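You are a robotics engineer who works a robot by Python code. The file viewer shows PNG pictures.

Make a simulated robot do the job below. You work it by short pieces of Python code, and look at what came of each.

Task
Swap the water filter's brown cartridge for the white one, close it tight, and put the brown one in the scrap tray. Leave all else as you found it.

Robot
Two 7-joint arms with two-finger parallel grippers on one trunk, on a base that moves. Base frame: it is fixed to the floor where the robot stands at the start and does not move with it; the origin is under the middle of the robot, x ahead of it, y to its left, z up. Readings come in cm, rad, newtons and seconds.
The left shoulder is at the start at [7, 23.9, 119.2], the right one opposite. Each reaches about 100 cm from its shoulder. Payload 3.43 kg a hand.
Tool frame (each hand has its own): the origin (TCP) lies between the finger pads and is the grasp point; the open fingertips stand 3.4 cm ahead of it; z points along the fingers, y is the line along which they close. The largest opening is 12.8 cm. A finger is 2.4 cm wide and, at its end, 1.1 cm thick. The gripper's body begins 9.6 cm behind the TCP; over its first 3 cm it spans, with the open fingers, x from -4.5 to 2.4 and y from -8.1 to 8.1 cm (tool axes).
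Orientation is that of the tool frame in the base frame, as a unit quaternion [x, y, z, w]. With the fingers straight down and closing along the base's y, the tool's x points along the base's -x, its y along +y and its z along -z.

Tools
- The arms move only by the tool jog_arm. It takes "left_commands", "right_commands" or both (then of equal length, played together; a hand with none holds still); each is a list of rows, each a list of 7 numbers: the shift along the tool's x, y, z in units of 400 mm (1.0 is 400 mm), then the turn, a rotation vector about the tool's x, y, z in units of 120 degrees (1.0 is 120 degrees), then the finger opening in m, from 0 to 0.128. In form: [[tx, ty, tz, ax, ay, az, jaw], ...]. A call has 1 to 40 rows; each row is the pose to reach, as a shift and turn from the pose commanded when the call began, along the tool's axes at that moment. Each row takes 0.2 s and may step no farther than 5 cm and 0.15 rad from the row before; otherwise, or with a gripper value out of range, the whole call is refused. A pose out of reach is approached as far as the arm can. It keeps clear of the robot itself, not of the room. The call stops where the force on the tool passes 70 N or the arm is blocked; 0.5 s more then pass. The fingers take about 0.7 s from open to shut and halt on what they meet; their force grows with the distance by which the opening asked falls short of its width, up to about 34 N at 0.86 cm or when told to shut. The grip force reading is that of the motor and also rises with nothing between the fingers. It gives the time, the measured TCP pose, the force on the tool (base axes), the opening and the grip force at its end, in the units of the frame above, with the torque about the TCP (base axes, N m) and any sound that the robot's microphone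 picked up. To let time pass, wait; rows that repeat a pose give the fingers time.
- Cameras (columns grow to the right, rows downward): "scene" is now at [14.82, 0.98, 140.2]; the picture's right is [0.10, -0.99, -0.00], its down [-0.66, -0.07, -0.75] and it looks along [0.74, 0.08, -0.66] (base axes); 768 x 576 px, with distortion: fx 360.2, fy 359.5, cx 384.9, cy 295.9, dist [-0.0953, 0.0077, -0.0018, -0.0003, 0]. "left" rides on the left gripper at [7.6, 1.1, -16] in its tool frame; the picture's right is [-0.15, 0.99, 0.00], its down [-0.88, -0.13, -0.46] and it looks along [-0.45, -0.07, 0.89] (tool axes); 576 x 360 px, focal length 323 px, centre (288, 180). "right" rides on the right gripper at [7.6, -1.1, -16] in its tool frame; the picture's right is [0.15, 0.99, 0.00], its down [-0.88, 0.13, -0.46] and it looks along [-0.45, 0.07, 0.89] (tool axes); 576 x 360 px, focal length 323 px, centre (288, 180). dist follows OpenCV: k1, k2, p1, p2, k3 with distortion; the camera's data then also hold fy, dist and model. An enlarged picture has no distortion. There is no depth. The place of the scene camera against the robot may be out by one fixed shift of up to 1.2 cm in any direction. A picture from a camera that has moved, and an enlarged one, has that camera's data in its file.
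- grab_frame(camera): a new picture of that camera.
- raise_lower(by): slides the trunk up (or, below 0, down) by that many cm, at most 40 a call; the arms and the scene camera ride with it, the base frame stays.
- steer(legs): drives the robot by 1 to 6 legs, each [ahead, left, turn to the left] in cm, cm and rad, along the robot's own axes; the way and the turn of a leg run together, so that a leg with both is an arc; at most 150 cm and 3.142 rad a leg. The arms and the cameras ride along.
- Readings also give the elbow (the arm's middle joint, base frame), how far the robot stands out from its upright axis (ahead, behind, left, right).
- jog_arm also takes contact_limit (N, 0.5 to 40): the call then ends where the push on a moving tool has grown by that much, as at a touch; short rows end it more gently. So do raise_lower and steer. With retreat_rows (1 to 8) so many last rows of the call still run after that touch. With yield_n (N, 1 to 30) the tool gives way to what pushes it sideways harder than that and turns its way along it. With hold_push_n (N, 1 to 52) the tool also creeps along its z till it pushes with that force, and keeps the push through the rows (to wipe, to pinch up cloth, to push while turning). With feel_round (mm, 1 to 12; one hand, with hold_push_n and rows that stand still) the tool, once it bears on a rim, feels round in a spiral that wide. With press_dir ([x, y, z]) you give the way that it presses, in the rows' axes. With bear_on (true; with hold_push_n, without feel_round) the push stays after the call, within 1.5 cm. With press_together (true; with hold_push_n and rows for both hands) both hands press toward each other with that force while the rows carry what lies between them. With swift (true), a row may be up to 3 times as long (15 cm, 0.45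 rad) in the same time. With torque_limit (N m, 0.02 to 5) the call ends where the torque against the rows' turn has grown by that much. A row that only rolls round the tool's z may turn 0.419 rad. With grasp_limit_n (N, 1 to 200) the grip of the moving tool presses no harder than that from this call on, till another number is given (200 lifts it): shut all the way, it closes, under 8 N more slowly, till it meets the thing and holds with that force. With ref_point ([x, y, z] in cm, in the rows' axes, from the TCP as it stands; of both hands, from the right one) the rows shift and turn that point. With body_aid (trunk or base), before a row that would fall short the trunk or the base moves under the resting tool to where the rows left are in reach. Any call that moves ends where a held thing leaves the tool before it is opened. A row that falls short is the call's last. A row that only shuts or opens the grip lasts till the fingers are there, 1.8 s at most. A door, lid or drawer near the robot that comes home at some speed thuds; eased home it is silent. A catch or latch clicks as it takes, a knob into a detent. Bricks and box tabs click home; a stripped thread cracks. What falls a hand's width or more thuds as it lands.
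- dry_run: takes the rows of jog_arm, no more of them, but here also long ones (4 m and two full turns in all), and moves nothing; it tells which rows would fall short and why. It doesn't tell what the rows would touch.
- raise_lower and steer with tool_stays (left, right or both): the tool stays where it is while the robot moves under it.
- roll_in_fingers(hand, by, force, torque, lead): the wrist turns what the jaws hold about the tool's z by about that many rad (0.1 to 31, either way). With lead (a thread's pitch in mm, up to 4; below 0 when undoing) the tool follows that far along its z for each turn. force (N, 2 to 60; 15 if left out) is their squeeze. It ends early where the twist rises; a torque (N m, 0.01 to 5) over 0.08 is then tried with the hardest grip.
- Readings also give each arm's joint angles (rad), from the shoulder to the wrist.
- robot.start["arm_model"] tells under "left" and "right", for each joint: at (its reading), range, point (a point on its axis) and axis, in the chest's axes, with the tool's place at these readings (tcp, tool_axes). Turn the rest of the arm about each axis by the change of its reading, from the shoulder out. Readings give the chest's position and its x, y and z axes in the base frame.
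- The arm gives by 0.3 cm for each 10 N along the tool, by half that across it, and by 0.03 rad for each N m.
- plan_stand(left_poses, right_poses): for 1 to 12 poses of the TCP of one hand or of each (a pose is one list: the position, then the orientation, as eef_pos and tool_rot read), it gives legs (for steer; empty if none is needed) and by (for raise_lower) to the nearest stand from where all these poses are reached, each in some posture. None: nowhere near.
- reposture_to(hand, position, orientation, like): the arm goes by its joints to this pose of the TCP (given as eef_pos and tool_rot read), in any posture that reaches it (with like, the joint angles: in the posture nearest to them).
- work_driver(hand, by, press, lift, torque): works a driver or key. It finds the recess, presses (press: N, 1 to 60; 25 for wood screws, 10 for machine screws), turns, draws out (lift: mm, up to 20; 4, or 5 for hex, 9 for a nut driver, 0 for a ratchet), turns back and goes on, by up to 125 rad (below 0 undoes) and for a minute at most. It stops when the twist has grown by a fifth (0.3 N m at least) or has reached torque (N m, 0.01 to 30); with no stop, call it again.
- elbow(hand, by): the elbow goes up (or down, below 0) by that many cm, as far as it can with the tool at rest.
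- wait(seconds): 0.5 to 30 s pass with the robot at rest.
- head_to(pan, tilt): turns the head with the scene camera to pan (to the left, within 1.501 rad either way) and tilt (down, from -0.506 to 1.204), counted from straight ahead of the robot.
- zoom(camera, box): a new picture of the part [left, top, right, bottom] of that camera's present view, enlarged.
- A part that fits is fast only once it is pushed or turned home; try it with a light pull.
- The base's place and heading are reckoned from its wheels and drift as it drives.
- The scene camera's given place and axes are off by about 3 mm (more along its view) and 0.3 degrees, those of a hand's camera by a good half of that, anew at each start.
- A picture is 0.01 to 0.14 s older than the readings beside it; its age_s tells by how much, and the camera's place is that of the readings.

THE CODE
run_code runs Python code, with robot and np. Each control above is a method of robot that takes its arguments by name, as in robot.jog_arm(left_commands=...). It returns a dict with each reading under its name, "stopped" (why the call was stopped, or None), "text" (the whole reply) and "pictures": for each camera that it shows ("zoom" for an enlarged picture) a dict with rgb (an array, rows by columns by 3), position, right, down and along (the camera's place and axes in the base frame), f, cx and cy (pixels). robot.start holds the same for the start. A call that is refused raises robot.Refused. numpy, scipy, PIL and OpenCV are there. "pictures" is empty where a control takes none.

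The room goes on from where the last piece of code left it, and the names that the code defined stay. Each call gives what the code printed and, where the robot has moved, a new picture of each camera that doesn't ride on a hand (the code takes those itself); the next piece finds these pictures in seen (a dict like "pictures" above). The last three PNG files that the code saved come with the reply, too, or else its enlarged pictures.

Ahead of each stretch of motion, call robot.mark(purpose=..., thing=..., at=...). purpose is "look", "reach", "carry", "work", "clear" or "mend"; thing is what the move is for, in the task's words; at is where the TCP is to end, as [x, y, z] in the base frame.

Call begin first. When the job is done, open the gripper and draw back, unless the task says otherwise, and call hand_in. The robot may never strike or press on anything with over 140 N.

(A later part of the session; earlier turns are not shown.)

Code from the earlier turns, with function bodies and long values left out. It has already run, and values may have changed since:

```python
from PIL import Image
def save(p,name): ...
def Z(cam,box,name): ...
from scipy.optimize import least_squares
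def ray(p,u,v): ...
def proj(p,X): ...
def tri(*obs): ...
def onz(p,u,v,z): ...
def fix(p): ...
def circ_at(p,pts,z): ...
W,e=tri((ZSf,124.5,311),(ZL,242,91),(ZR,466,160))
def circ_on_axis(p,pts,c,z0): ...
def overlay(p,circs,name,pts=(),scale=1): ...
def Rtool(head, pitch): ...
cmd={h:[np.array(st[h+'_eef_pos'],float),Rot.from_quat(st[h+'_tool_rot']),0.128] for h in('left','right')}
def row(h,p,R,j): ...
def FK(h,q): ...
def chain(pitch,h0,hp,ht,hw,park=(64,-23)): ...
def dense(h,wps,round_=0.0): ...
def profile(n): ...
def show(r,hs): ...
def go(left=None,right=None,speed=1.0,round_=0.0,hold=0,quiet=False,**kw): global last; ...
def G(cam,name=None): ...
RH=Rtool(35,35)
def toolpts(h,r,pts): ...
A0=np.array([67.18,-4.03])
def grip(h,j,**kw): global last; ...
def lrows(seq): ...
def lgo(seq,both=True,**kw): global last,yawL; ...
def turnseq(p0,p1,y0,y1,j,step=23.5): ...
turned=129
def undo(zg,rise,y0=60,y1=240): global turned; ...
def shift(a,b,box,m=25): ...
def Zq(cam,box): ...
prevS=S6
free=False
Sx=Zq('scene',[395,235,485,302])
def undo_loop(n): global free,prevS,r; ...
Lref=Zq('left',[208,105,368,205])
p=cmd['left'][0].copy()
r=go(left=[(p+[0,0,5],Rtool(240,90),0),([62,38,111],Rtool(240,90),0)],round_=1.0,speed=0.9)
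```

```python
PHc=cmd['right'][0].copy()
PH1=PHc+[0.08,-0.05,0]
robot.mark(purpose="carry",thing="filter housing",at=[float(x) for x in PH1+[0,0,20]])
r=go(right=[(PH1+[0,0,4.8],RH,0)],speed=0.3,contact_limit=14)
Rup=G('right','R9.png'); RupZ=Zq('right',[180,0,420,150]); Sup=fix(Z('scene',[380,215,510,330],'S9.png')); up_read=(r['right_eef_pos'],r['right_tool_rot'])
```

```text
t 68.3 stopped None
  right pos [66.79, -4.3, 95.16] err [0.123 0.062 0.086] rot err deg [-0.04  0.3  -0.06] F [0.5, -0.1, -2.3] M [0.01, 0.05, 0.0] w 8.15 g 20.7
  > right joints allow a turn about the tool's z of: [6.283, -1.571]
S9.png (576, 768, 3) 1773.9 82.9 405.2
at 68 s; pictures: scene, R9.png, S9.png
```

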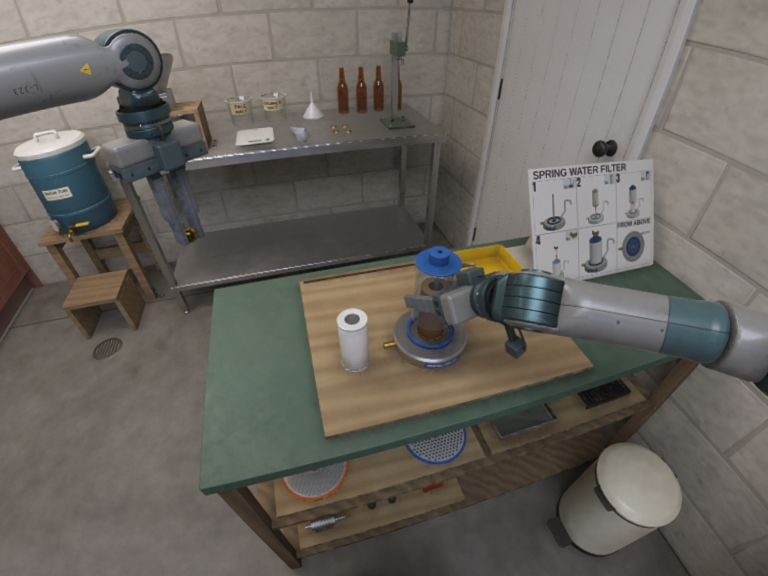

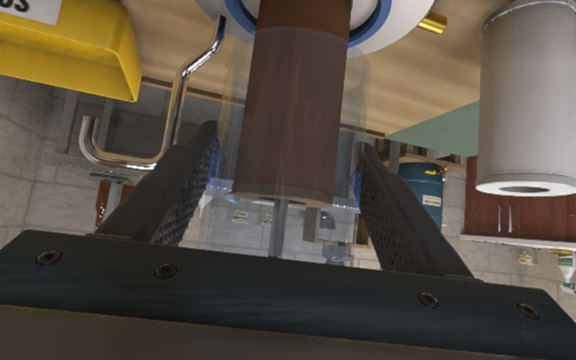

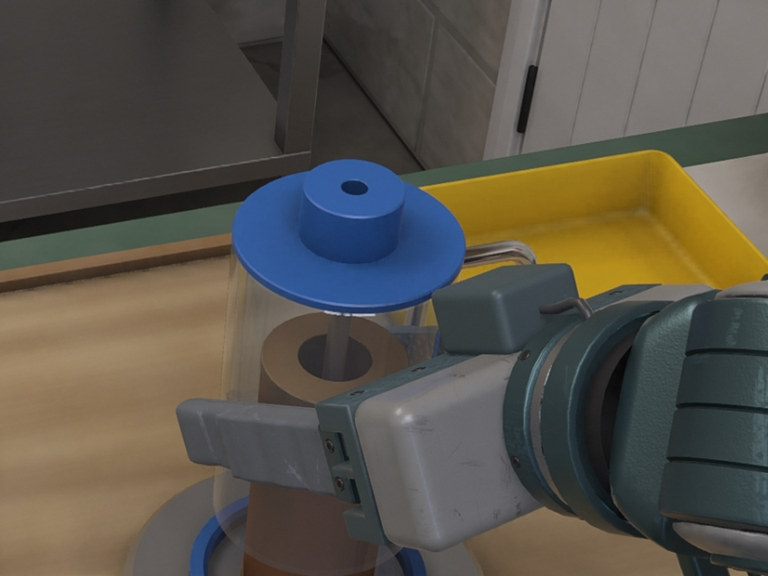

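```python
SupZ=Zq('scene',[405,238,475,330]); 
RP=Rtool(22,35); PK=np.array([66.0,-26.0,87.3])
robot.mark(purpose="carry",thing="filter housing",at=[float(x) for x in PK])
r=go(right=[(PH1+[0,0,21.5],RH,0),([66.3,-15,110.5],Rtool(29,35),0),([66,-26,100],RP,0),(PK+[0,0,1.0],RP,0)],speed=0.7,round_=1.0)
r=go(right=[(PK+[0,0,-0.6],RP,0)],speed=0.06,contact_limit=3.5)
G('right','R10.png'); S10=fix(Z('scene',[380,235,580,385],'S10.png'))
```

```text
t 73.2 stopped None
  right pos [66.05, -25.99, 88.43] err [0.05 0.01 0.13] rot err deg [0.1  0.01 0.29] F [-0.8, -0.1, -1.9] M [0.0, 0.04, 0.01] w 8.15 g 19.8
  > right joints allow a turn about the tool's z of: [6.283, -1.047]
t 75.2 stopped stopped in row 8 (right hand): the force on the tool changed by as much as was asked; the commanded pose now lies on the row's line, as far along as the tool got
  right pos [66.21, -25.88, 87.41] err [0.21 0.12 0.71] rot err deg [-0.1  -0.03  0.19] F [0.6, 1.2, -0.1] M [-0.04, 0.0, 0.0] w 8.15 g 20.5
  > right joints allow a turn about the tool's z of: [6.283, -1.047]
  > stopped in row 8 (right hand): the force on the tool changed by as much as was asked; the commanded pose now lies on the row's line, as far along as the tool got
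S10.png (576, 768, 3) 1332.8 18.1 232.2
at 75 s; pictures: scene, R10.png, S10.png
```

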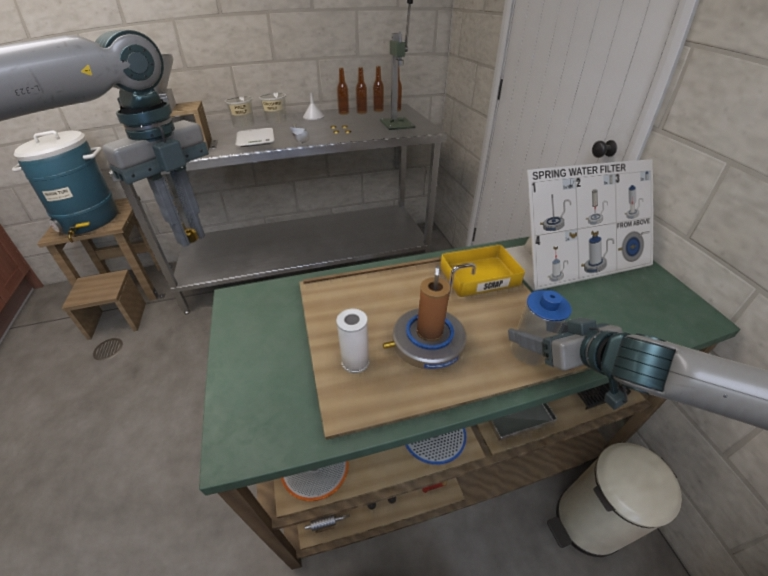

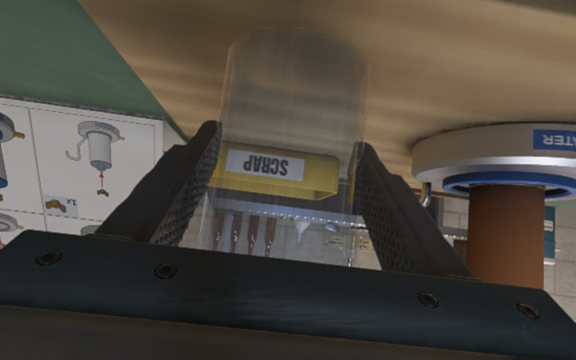

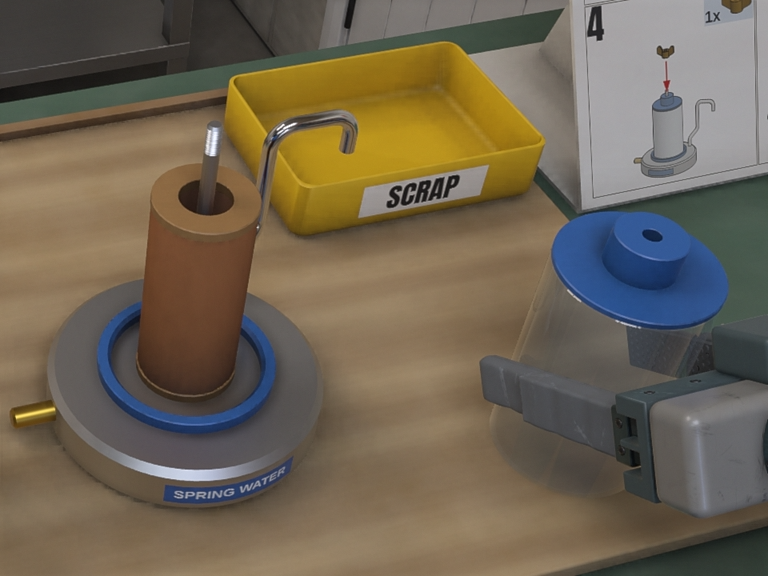

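```python
cmd['right'][0]=np.array([66,-26,87.33]); cmd['right'][1]=RP; PK=cmd['right'][0].copy(); park_read=(r['right_eef_pos'],r['right_tool_rot'])
Rpark=G('right'); SparkZ=Zq('scene',[500,280,600,370])
print('brown top',onz(S10,206,198,96.45),'rod',onz(S10,214.5,124.5,101.0))
SbrownZ=Zq('scene',[385,260,485,375])
RC=Rtool(35,55); PB=np.array([67.2,-4.03,93.5]); RT=Rtool(10,55); PT=np.array([91,-16.6,90.8])
wp=[([60.4,-28.2,101],Rtool(22,40),0.115),([62.0,-7.7,103],RC,0.10),(PB,RC,0.09)]
print(robot.dry_run(right_commands=[row('right',*w) for w in wp+[(PB+[0,0,21],RC,0),([90,-16,110],RT,0),(PT,RT,0)]])['text'])
```

```text
brown top [67.048 -3.975 96.45 ] rod [ 67.173  -3.963 101.   ]
every row is in reach
at 75 s; pictures: scene, 113_zoom.png, 114_zoom.png
```

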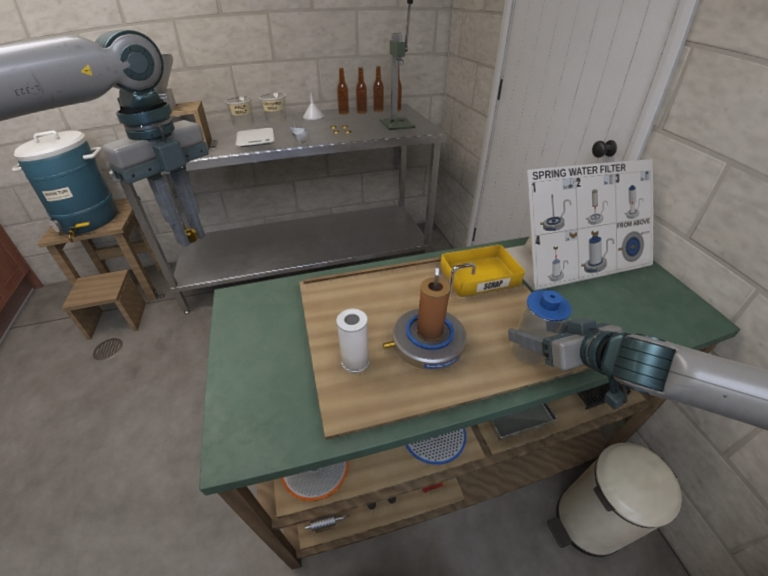

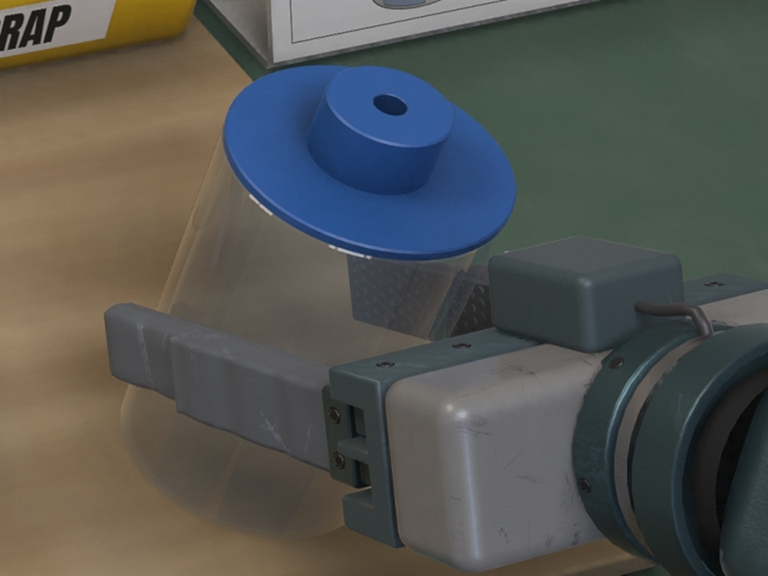

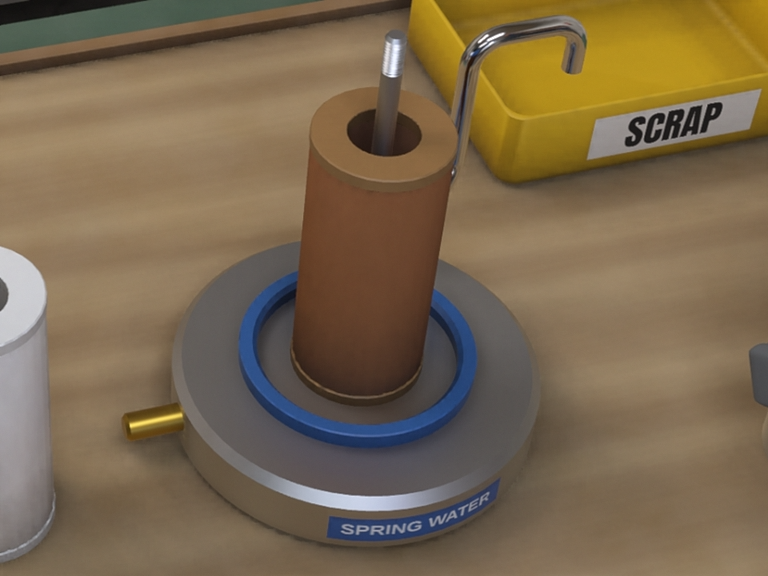

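```python
robot.mark(purpose="clear",thing="filter housing",at=[float(x) for x in PK])
r=grip('right',0.115)
robot.mark(purpose="reach",thing="brown cartridge",at=[float(x) for x in PB])
r=go(right=wp,speed=0.75,round_=1.0)
G('right','R11.png')
if not r['stopped']:
    r=grip('right',0.0,grasp_limit_n=18)
Rbrown=G('right','R12.png'); S12=fix(Z('scene',[380,235,580,385],'S12.png')); brown_read=(r['right_eef_pos'],r['right_tool_rot'])
```

```text
t 75.8 stopped None
  left pos [61.88, 37.95, 111.18] err [-0.12 -0.05  0.18] rot err deg [-0.02  0.26 -0.16] F [0.2, -0.1, -0.7] M [0.01, -0.02, -0.02] w 1.8 g 33.6
  right pos [66.2, -25.9, 87.4] err [0.2  0.1  0.07] rot err deg [-0.08  0.13  0.08] F [0.0, -0.2, -0.3] M [-0.04, 0.0, 0.0] w 11.45 g 0.0
  > right joints allow a turn about the tool's z of: [6.283, -1.047]
t 80.0 stopped None
  right pos [67.08, -4.02, 93.51] err [-0.12  0.01  0.01] rot err deg [-0.21 -0.11  0.2 ] F [0.5, 0.1, 0.4] M [-0.04, -0.03, -0.02] w 8.93 g 0.1
  > right joints allow a turn about the tool's z of: [6.283, -1.396]
t 81.8 stopped None
  left pos [61.97, 38.15, 111.1] err [-0.03  0.15  0.1 ] rot err deg [-0.11  0.2  -0.16] F [-0.4, -0.1, 0.0] M [0.0, -0.01, -0.01] w 1.8 g 33.5
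  right pos [67.24, -4.0, 93.59] err [0.04 0.03 0.09] rot err deg [0.   0.07 0.17] F [-0.4, -0.5, -0.5] M [-0.07, -0.03, -0.02] w 5.46 g 17.2
  > right joints allow a turn about the tool's z of: [6.283, -1.396]
S12.png (576, 768, 3) 1332.8 18.1 232.2
at 82 s; pictures: scene, R11.png, R12.png, S12.png
```

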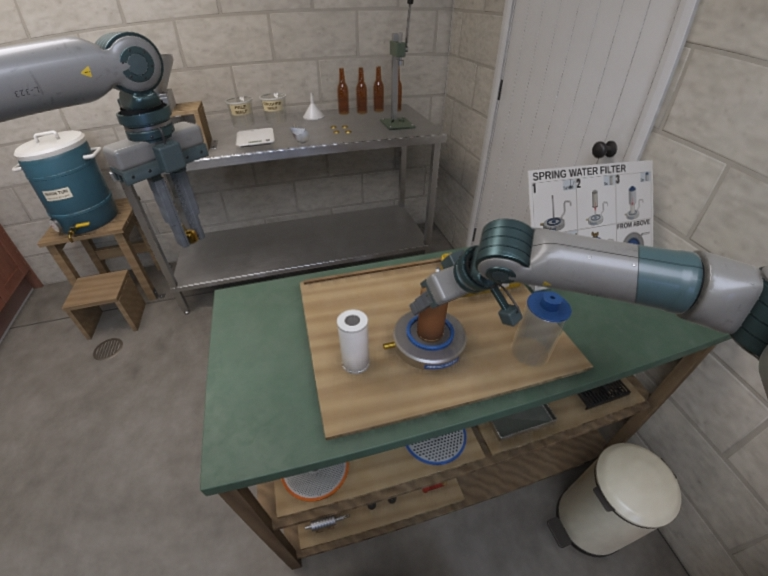

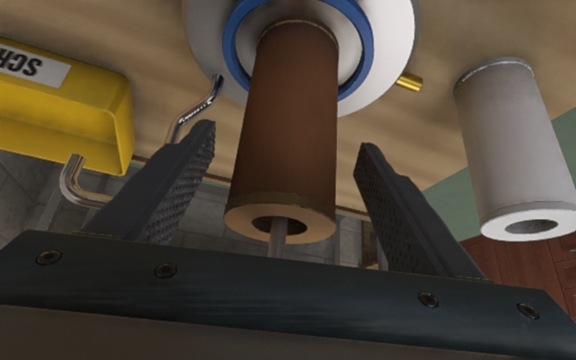

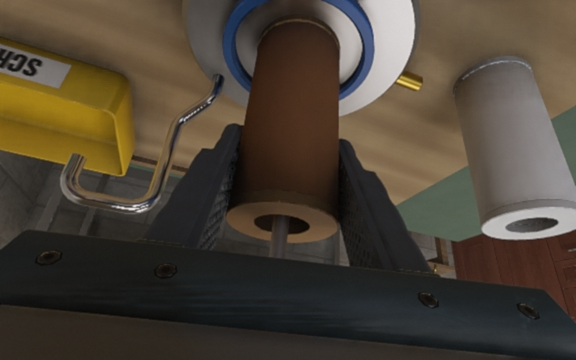

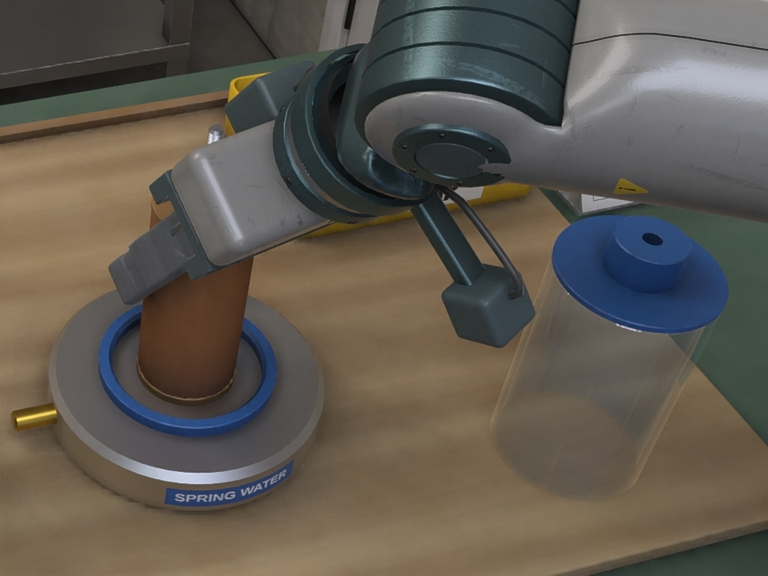

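```python
RbrownZ=Zq('right',[170,0,410,150]); RbrownZ2=Zq('right',[170,120,410,270])
robot.mark(purpose="carry",thing="brown cartridge",at=[float(x) for x in PT])
r=go(right=[(PB+[0,0,2.0],RC,0)],speed=0.3,contact_limit=12)
if not r['stopped'] and r['right_force'][2]>-6:
    r=go(right=[(PB+[0,0,22],RC,0),([89.5,-16,111],RT,0),(PT+[0,0,1.3],RT,0)],speed=0.7,round_=1.0)
G('right','R13.png'); S13=fix(Z('scene',[380,235,580,385],'S13.png'))
```

```text
t 83.1 stopped None
  right pos [67.18, -4.08, 95.61] err [-0.02 -0.05  0.11] rot err deg [-0.04  0.21  0.15] F [0.4, 0.3, -1.0] M [0.01, 0.0, 0.01] w 5.45 g 16.7
  > right joints allow a turn about the tool's z of: [6.283, -1.396]
t 88.0 stopped None
  right pos [90.98, -16.54, 92.19] err [-0.02  0.06  0.09] rot err deg [-0.17  0.04  0.06] F [0.2, -0.5, -0.3] M [-0.02, 0.02, -0.01] w 5.45 g 16.6
  > right joints allow a turn about the tool's z of: [6.109, -0.349]
S13.png (576, 768, 3) 1332.8 18.1 232.2
at 88 s; pictures: scene, R13.png, S13.png
```

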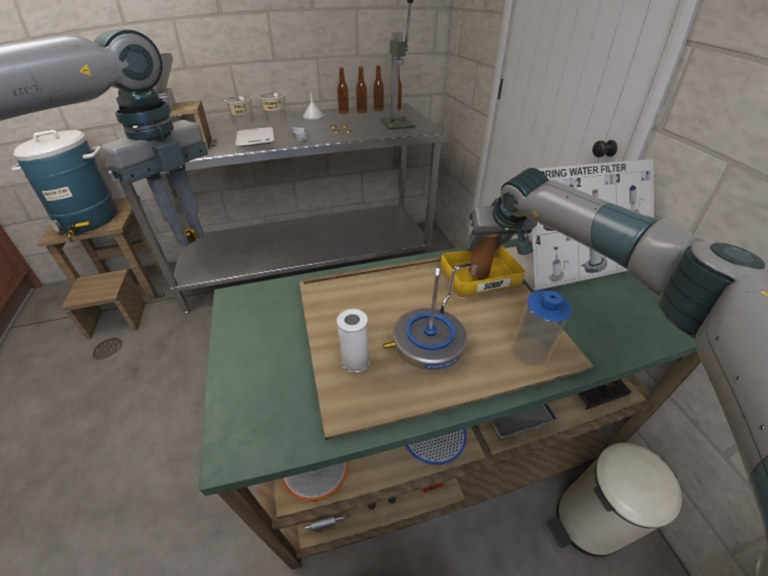

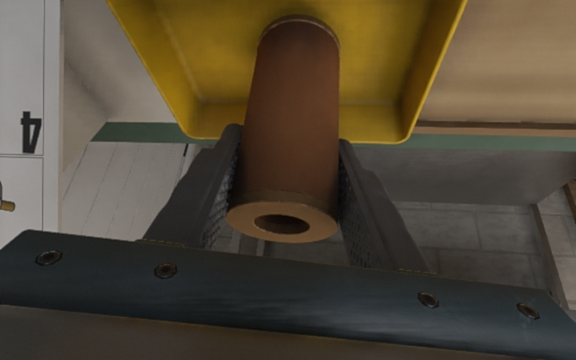

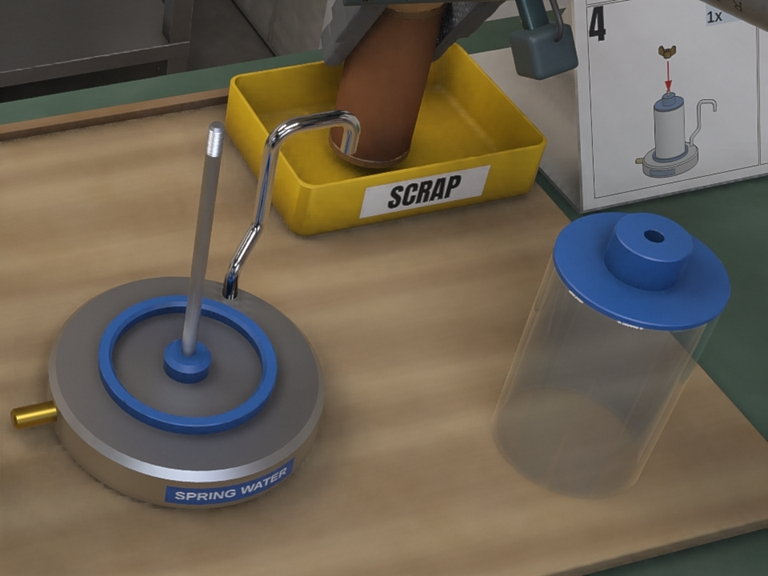

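```python
def down(h,dz,limit,speed=0.06):
    p0,R,j=cmd[h][0].copy(),cmd[h][1],cmd[h][2]
    r=go(**{h:[(p0+[0,0,-dz],R,j)]},speed=speed,contact_limit=limit)
    if r['stopped']: cmd[h]=[np.array([p0[0],p0[1],r[h+'_eef_pos'][2]-0.05]),R,j]
    return r
r=down('right',2.2,3.0)
PW=np.array([59.87,10.84,90.5])
if r['stopped']:
    robot.mark(purpose="clear",thing="brown cartridge",at=[float(x) for x in cmd['right'][0]])
    r=grip('right',0.09)
    G('right','R14.png')
    wp=[([87.5,-17.2,106],RT,0.09),([74,-8,109.5],Rtool(22,55),0.09),([57.5,7.5,108],RC,0.09),(PW-8*RC.apply([0,0,1]),RC,0.09),(PW,RC,0.09)]
    print(robot.dry_run(right_commands=[row('right',*w) for w in wp])['text'])
```

```text
t 90.2 stopped stopped in row 8 (right hand): the force on the tool changed by as much as was asked; the commanded pose now lies on the row's line, as far along as the tool got
  right pos [91.01, -16.66, 90.92] err [ 0.01 -0.06  1.02] rot err deg [-0.17  0.04  0.06] F [0.2, 0.4, 0.3] M [-0.03, -0.02, -0.01] w 5.45 g 16.6
  > right joints allow a turn about the tool's z of: [6.109, -0.349]
  > stopped in row 8 (right hand): the force on the tool changed by as much as was asked; the commanded pose now lies on the row's line, as far along as the tool got
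t 91.0 stopped None
  left pos [61.97, 38.14, 111.11] err [-0.03  0.14  0.11] rot err deg [-0.11  0.2  -0.16] F [-0.9, -0.6, -1.2] M [0.01, -0.01, 0.02] w 1.8 g 33.7
  right pos [91.01, -16.65, 90.93] err [ 0.01 -0.05  0.06] rot err deg [0.02 0.06 0.23] F [0.0, 0.6, 0.2] M [0.0, -0.02, 0.01] w 8.94 g 0.0
  > right joints allow a turn about the tool's z of: [6.109, -0.349]
every row is in reach
at 91 s; pictures: scene, R14.png
```

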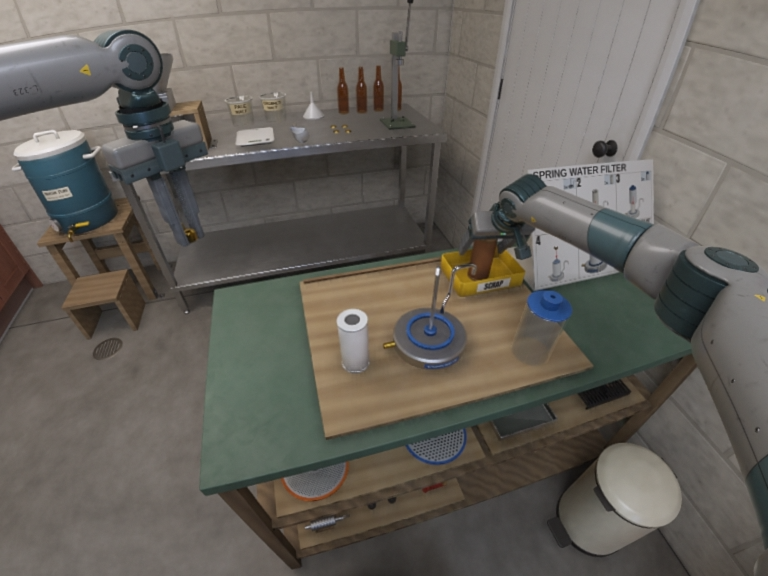

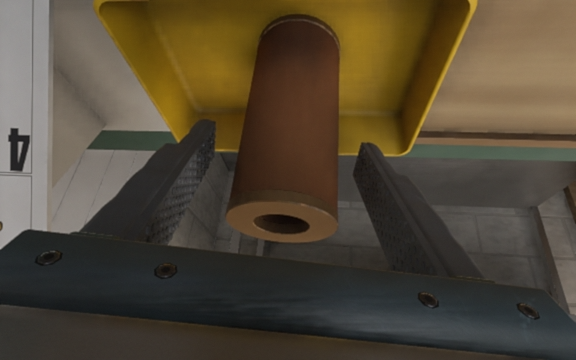

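```python
robot.mark(purpose="reach",thing="white cartridge",at=[float(x) for x in PW])
r=go(right=wp,speed=0.8,round_=1.2)
Rw=G('right','R15.png')
a=Zq('right',[170,120,410,270])
Image.fromarray(np.vstack([a['rgb'],RbrownZ2['rgb']])).save('cmp.png')
```

```text
t 95.9 stopped None
  right pos [59.93, 10.76, 90.51] err [ 0.06 -0.08  0.01] rot err deg [ 0.02 -0.   -0.22] F [0.6, 0.1, -0.5] M [-0.02, 0.01, -0.02] w 8.94 g 0.1
  > right joints allow a turn about the tool's z of: [5.76, -2.094]
at 96 s; pictures: scene, R15.png, cmp.png
```

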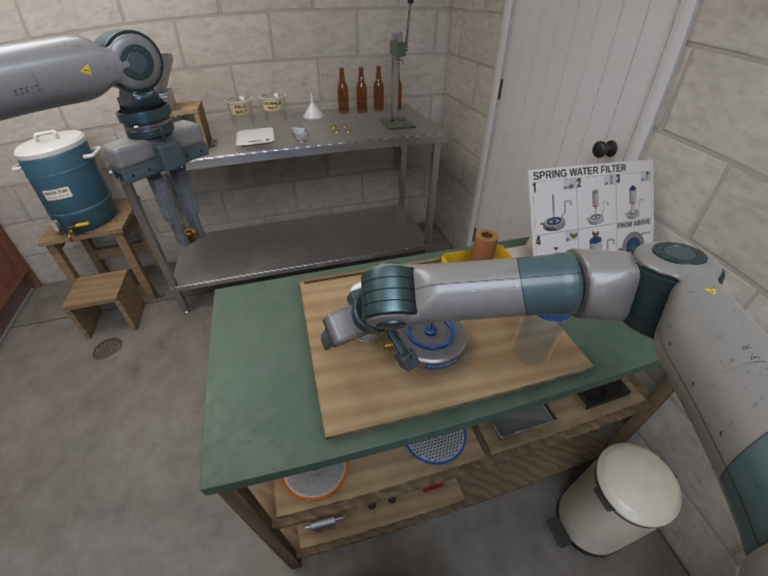

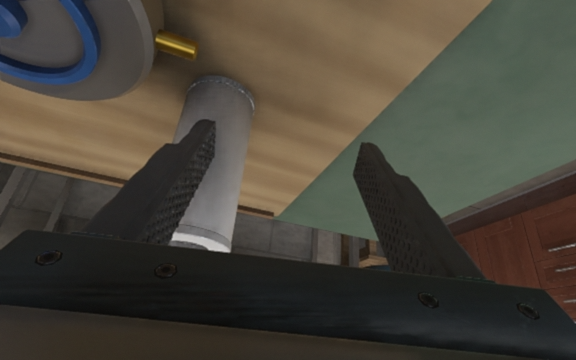

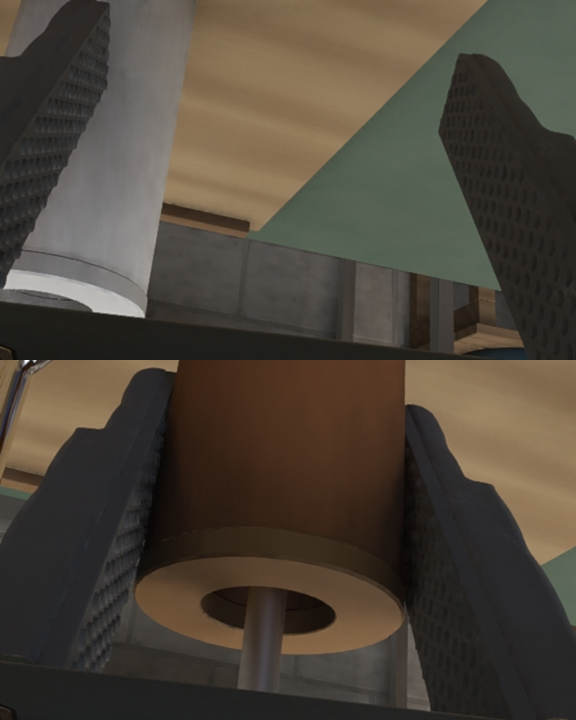

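```python
print(r['text'])
Rw=G('right'); Lw=G('left'); 
cs2=[(*A0,84.5,5.0),(*A0,83.7,7.4),(*W[:2],93.35,2.8),(*W[:2],80.8,2.8)]
overlay(Rw,cs2,'o1.png',scale=2); overlay(Lw,cs2,'o2.png',scale=2)
Sw=fix(Z('scene',[290,230,490,380],'o3.png'))
```

```text
clock: 95.9
left_eef_pos: [61.96, 38.15, 111.11]
left_tool_rot: [0.867, 0.499, -0.002, 0.0]
left_force: [-0.9, -0.5, -0.5]
left_moment: [0.01, 0.01, -0.02]
left_grip_width: 1.8
left_grasp_force: 34.0
left_joint angles: [2.189, 0.869, -2.1, 1.599, -1.189, 1.529, 1.662]
left_elbow: [32.14, 54.88, 134.9]
right_eef_pos: [59.93, 10.76, 90.51]
right_tool_rot: [-0.285, 0.91, 0.09, 0.287]
right_force: [0.6, 0.1, -0.5]
right_moment: [-0.02, 0.01, -0.02]
right_grip_width: 8.94
right_grasp_force: 0.1
right_joint angles: [1.447, 0.234, -1.679, 1.909, -2.306, 1.223, -1.932]
right_elbow: [48.9, -30.78, 113.54]
right joints allow a turn about the tool's z of: [5.76, -2.094]
trunk travel left (down, up): [-67.2, 26.8]
robot x, y, heading: [0.01, 0.05, 0.001]
stands out: [69.1, 29.9, 63.6, 36.7]
chest position: [0.49, 0.25, 119.17]
chest axes: [[1.0, 0.0, -0.0043], [0.0, 1.0, -0.0015], [0.0043, 0.0015, 1.0]]
head pan, tilt: [0.103, 0.723]
o3.png (576, 768, 3) 1361.8 363.9 252.2
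at 96 s; pictures: o1.png, o2.png, o3.png
```

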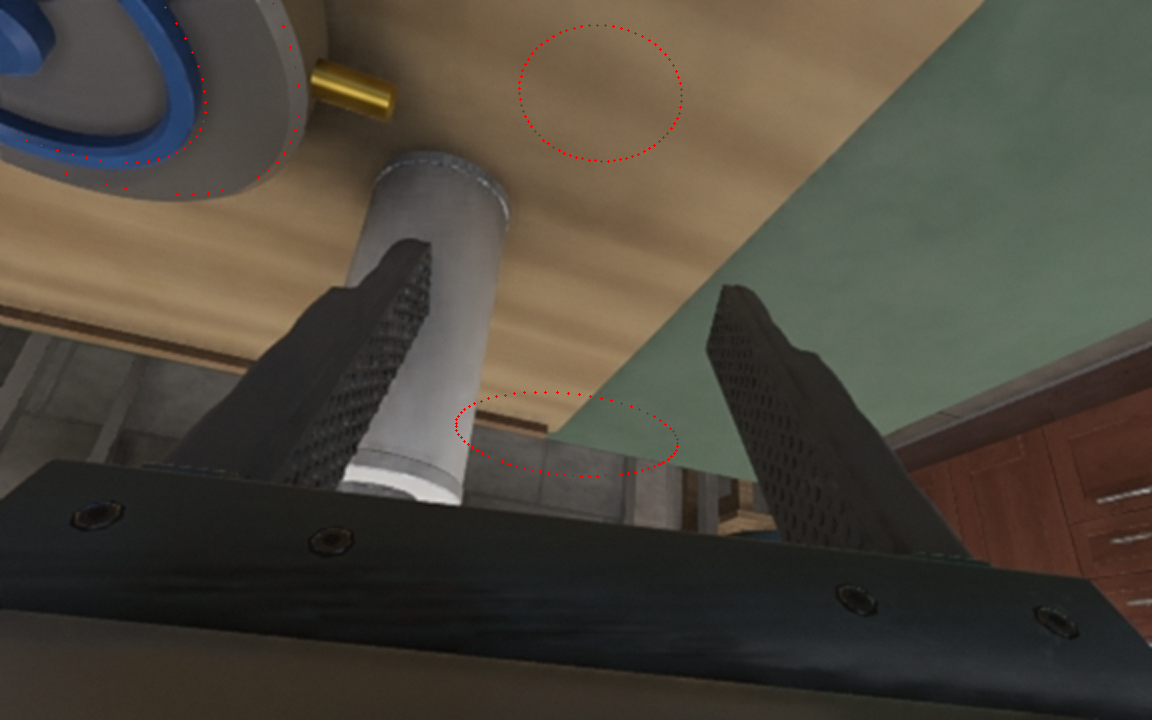

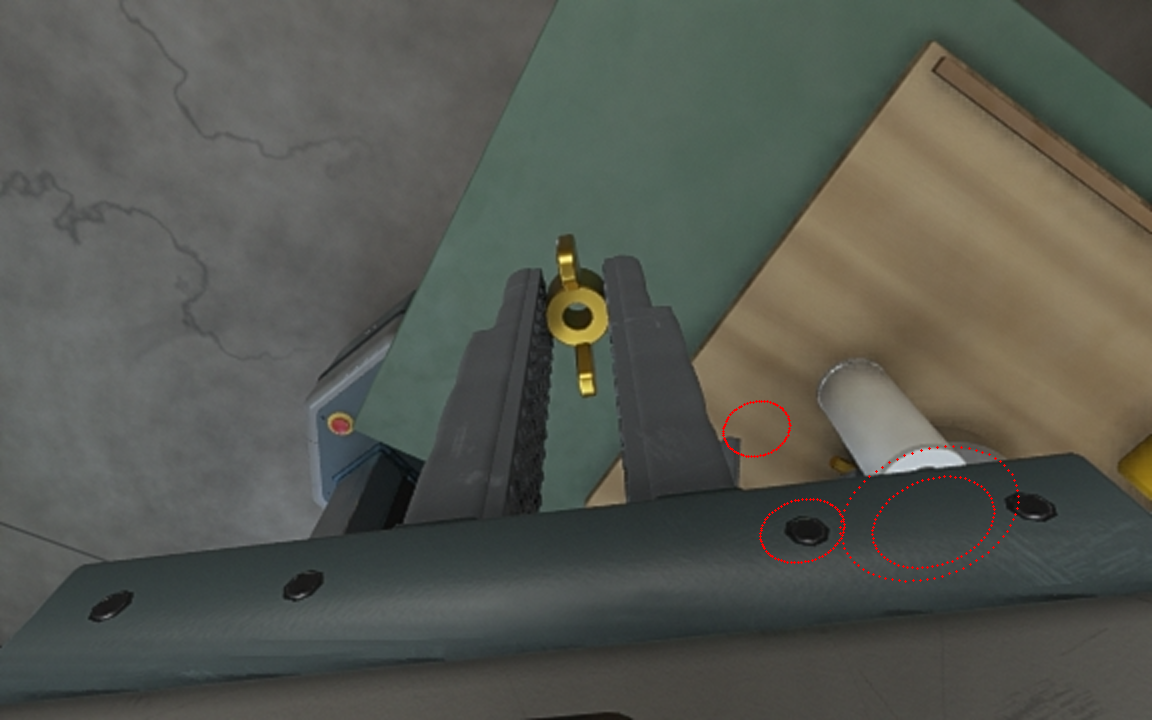

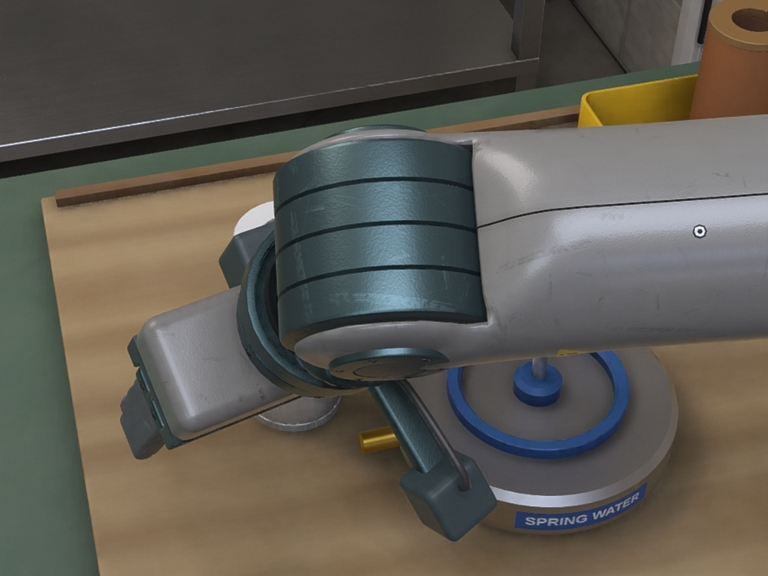

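```python
def fitc(p,pts,z,rad,c0):
    P=np.array([onz(p,u,v,z)[:2] for u,v in pts])
    q=least_squares(lambda x: np.linalg.norm(P-x,axis=1)-rad,c0); return q.x,round(np.abs(q.fun).max(),3)
print(fitc(Rw,np.array([(374,183),(395,159),(430,150),(470,160),(500,185),(511,212)])/2,80.8,2.8,[68,10]))
print(fitc(Lw,np.array([(818,398),(826,374),(855,359),(882,367)])/2,80.8,2.8,[68,10]))
print(fitc(Sw,[(262,423),(295,433),(325,424),(341,402)],80.8,2.8,[68,10]))
print('brown ref',fitc(Rbrown,[(257,46),(270,24),(297,15),(325,25),(340,46)],83.85,2.8,[67,-4]))
W2=fitc(Sw,[(262,423),(295,433),(325,424),(341,402)],80.8,2.8,[68,10])[0]
cs2=[(*A0,84.5,5.0),(*W2,93.35,2.8),(*W2,80.8,2.8)]
Za=Zq('right',[120,50,320,270]); Zb=Zq('left',[380,160,520,250]); Zc=Zq('scene',[325,270,425,360])
overlay(Za,cs2,'o1.png',scale=2); overlay(Zb,cs2,'o2.png',scale=1.5); overlay(Zc,cs2,'o3.png')
```

```text
(array([68.388,  9.795]), np.float64(0.124))
(array([68.166,  9.282]), np.float64(0.039))
(array([68.   ,  9.876]), np.float64(0.052))
brown ref (array([67.271, -4.015]), np.float64(0.087))
at 96 s; pictures: o1.png, o2.png, o3.png
```

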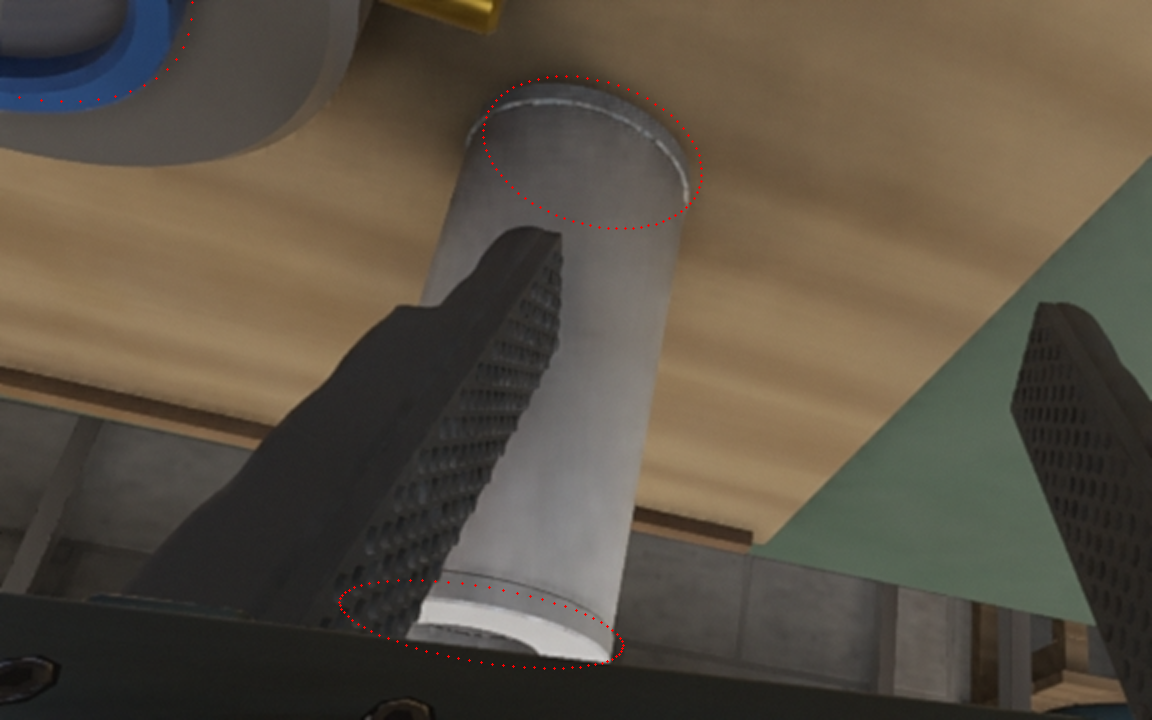

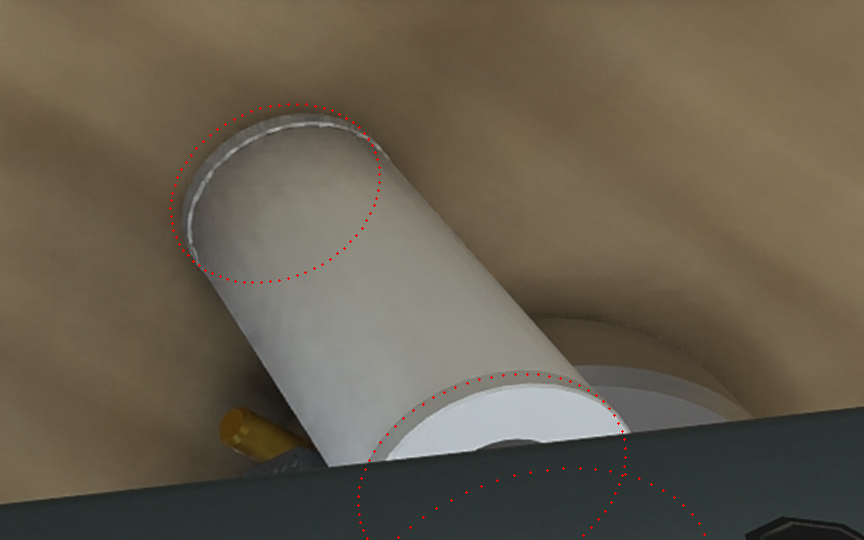

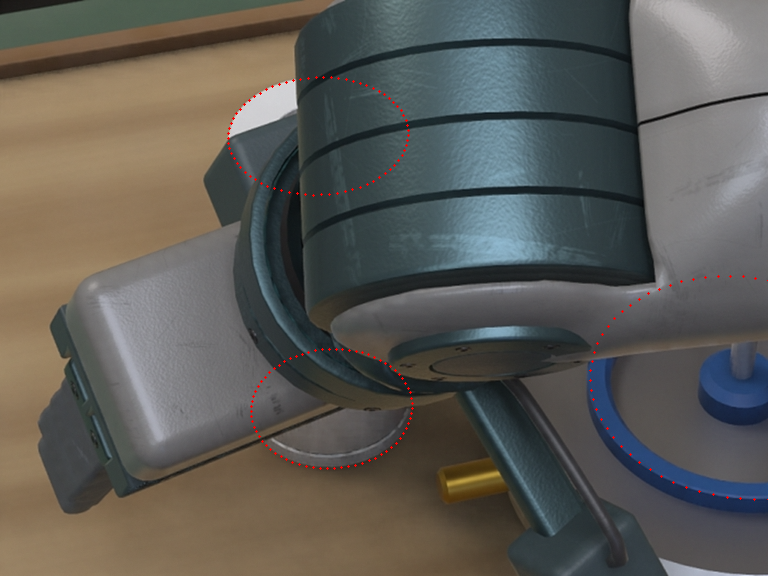

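```python
PW=np.array([68.22,9.75,90.5]); RW=Rtool(25,55)
robot.mark(purpose="mend",thing="white cartridge",at=[float(x) for x in PW])
r=go(right=[([59.38,9.27,90.7],Rtool(33,55),0.09),([61.4,6.6,91],RW,0.10),(PW,RW,0.10)],speed=0.45,round_=0.5)
Rw=G('right','R15.png')
a=Zq('right',[170,120,410,270])
Image.fromarray(np.vstack([a['rgb'],RbrownZ2['rgb']])).save('cmp.png')
```

```text
t 98.1 stopped None
  right pos [68.22, 9.69, 90.62] err [ 0.   -0.06  0.12] rot err deg [-0.12 -0.08  0.02] F [-0.6, -0.8, 0.8] M [-0.01, 0.03, 0.0] w 9.93 g 0.0
  > right joints allow a turn about the tool's z of: [5.585, -1.745]
at 98 s; pictures: scene, R15.png, cmp.png
```

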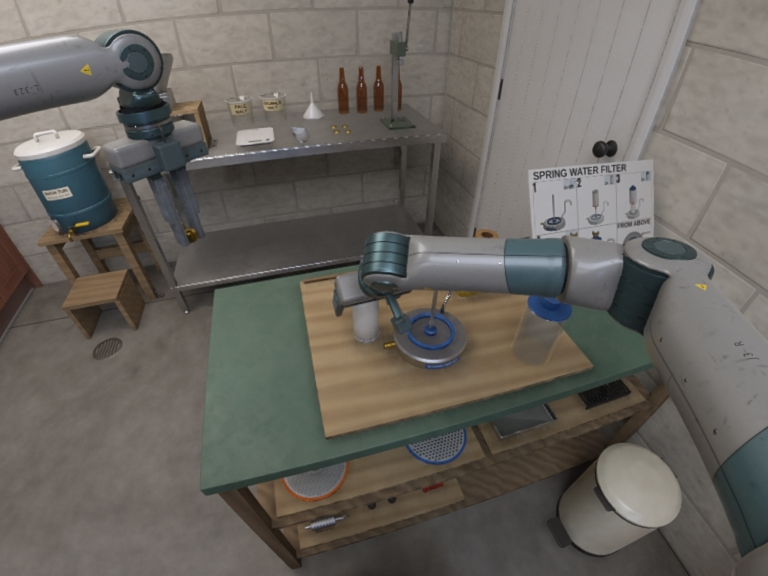

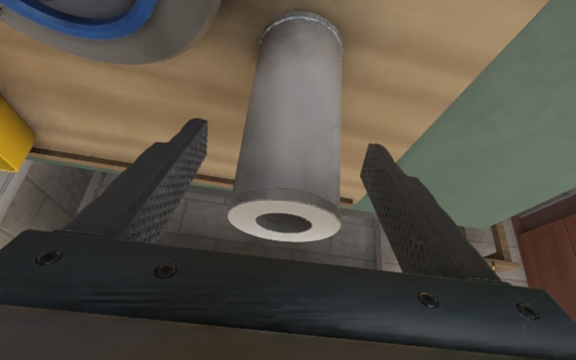

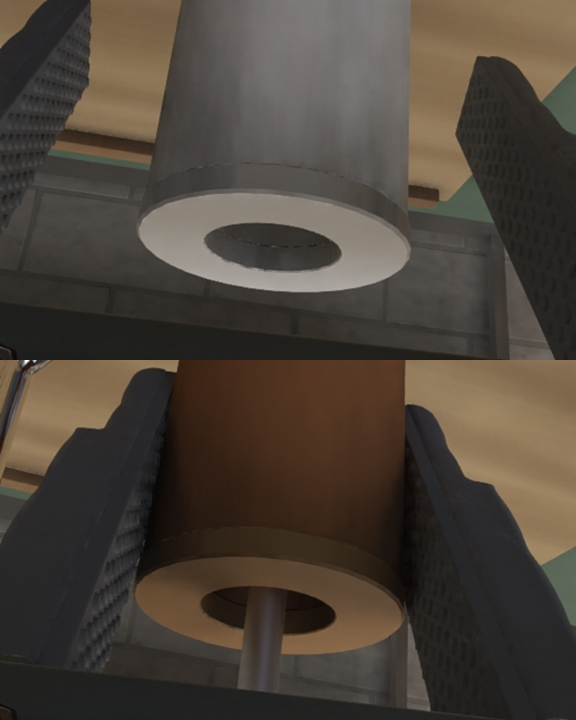

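```python
robot.mark(purpose="reach",thing="white cartridge",at=[float(x) for x in PW])
r=grip('right',0.0,grasp_limit_n=18)
if 5.2<r['right_grip_width']<5.7:
    robot.mark(purpose="carry",thing="white cartridge",at=[float(x) for x in PB])
    r=go(right=[(PW+[0,0,12],RW,0),([68,6.5,113.5],Rtool(28,55),0),([*PB[:2],112.6],RC,0)],speed=0.7,round_=1.2)
G('right','R16.png')
a=Zq('right',[170,120,410,270]); b=Zq('right',[170,0,410,150])
Image.fromarray(np.hstack([np.vstack([a['rgb'],RbrownZ2['rgb']]),np.vstack([b['rgb'],RbrownZ['rgb']])])).save('cmp.png')
S16=fix(Z('scene',[360,170,540,310],'S16.png'))
```

```text
t 100.5 stopped None
  left pos [61.98, 38.15, 111.09] err [-0.02  0.15  0.09] rot err deg [-0.11  0.2  -0.16] F [0.2, -0.5, -0.2] M [-0.03, 0.03, 0.0] w 1.8 g 33.9
  right pos [68.26, 9.69, 90.57] err [ 0.04 -0.06  0.07] rot err deg [-0.23 -0.1  -0.01] F [0.0, -0.1, 0.6] M [-0.02, -0.01, -0.01] w 5.55 g 16.8
  > right joints allow a turn about the tool's z of: [5.585, -1.745]
t 103.5 stopped None
  right pos [67.29, -3.89, 112.66] err [0.09 0.14 0.06] rot err deg [-0.08  0.08  0.  ] F [-0.2, -0.2, -2.2] M [0.01, -0.01, 0.03] w 5.55 g 16.8
  > right joints allow a turn about the tool's z of: [5.76, -0.524]
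S16.png (576, 768, 3) 1438.3 114.9 517.9
at 104 s; pictures: scene, R16.png, cmp.png, S16.png
```

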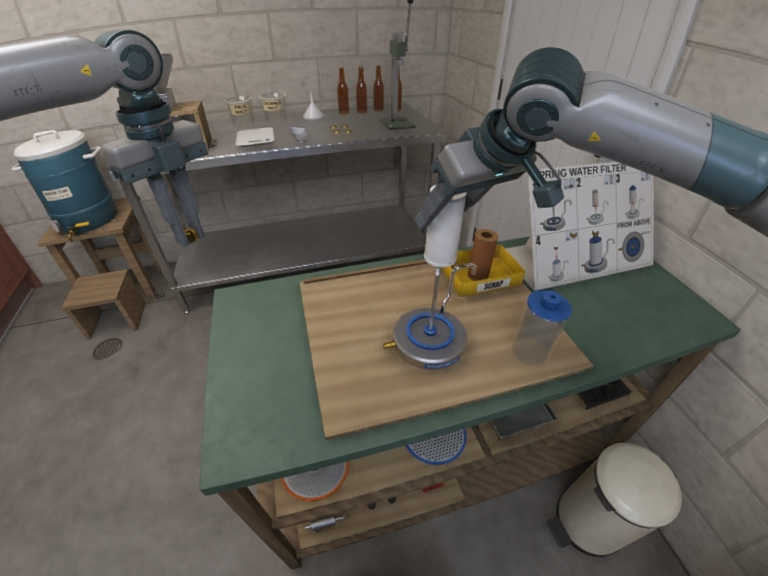

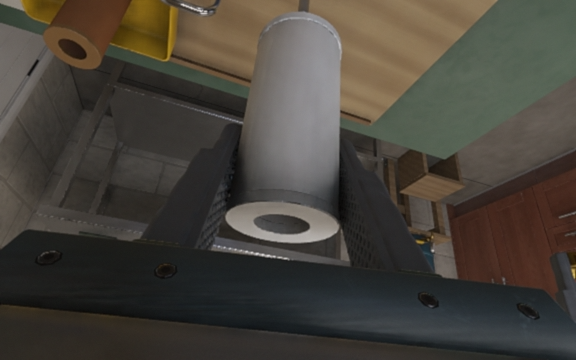

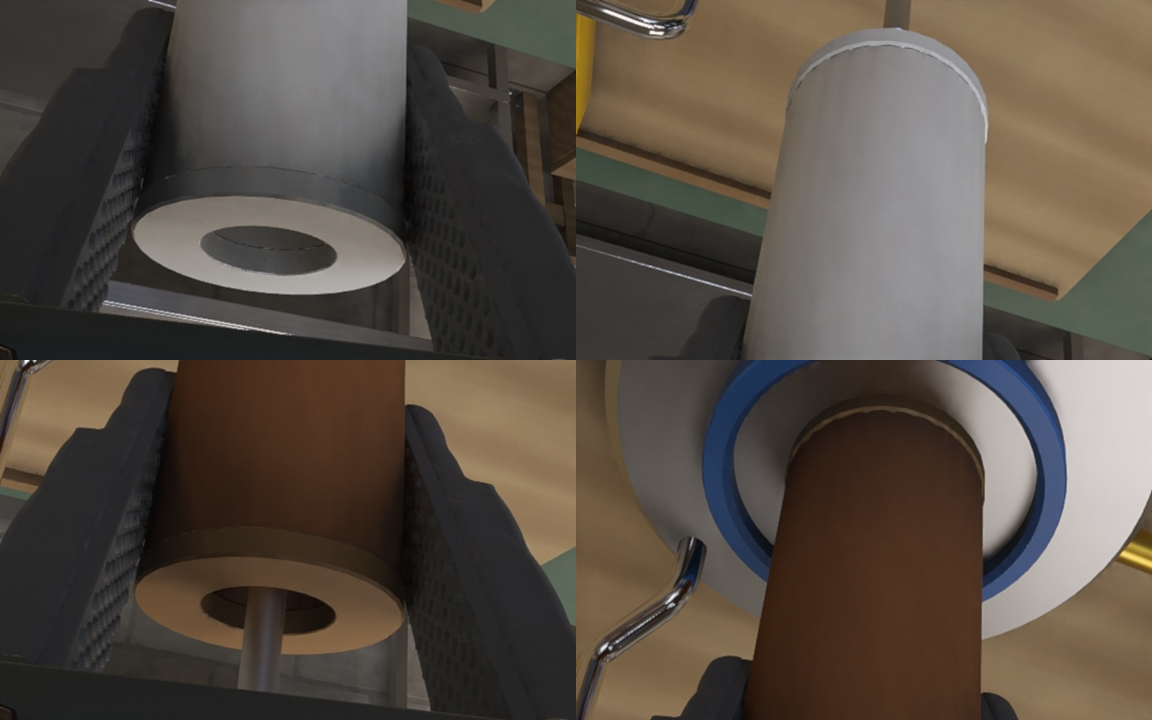

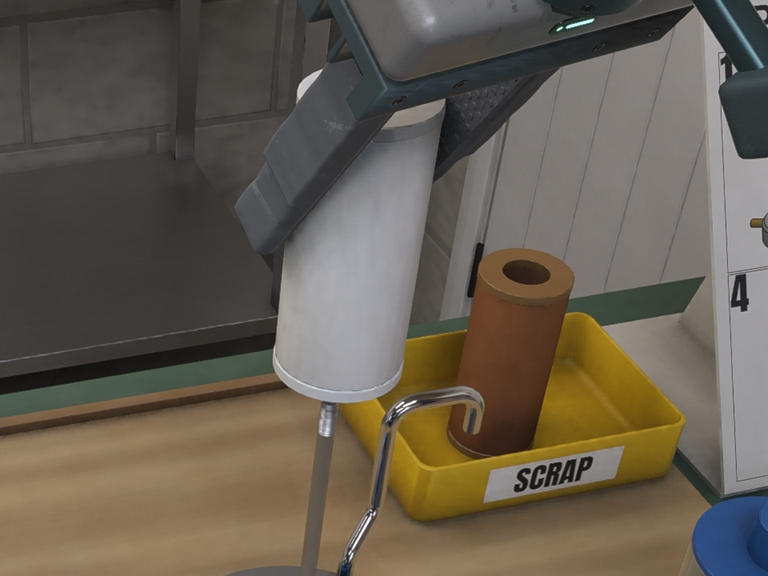

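```python
hd=np.array([np.cos(np.radians(35)),np.sin(np.radians(35)),0]); lt=np.array([-hd[1],hd[0],0])
PB2=PB+0.15*hd-0.03*lt
robot.mark(purpose="carry",thing="white cartridge",at=[float(x) for x in PB2])
r=go(right=[(PB2+[0,0,2.2],RC,0)],speed=0.5)
if not r['stopped']: r=down('right',2.8,6,speed=0.08)
a=Zq('right',[170,120,410,270]); b=Zq('right',[170,0,410,150])
Image.fromarray(np.hstack([np.vstack([a['rgb'],RbrownZ2['rgb']]),np.vstack([b['rgb'],RbrownZ['rgb']])])).save('cmp.png')
S17=fix(Z('scene',[385,260,485,375],'S17.png'))
```

```text
t 105.9 stopped None
  right pos [67.5, -3.98, 95.85] err [ 0.16  -0.011  0.15 ] rot err deg [-0.08  0.08  0.  ] F [0.0, 0.0, -0.4] M [0.01, 0.02, 0.0] w 5.55 g 17.0
  > right joints allow a turn about the tool's z of: [6.283, -1.396]
t 108.6 stopped stopped in row 10 (right hand): the force on the tool changed by as much as was asked; the commanded pose now lies on the row's line, as far along as the tool got
  right pos [67.33, -3.95, 93.47] err [-0.01   0.019  0.57 ] rot err deg [-0.05  0.09 -0.1 ] F [-0.9, 0.4, 0.8] M [0.04, -0.03, -0.01] w 5.55 g 16.5
  > right joints allow a turn about the tool's z of: [6.283, -1.396]
  > stopped in row 10 (right hand): the force on the tool changed by as much as was asked; the commanded pose now lies on the row's line, as far along as the tool got
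S17.png (576, 768, 3) 1778.6 133.0 178.8
at 109 s; pictures: scene, cmp.png, S17.png
```

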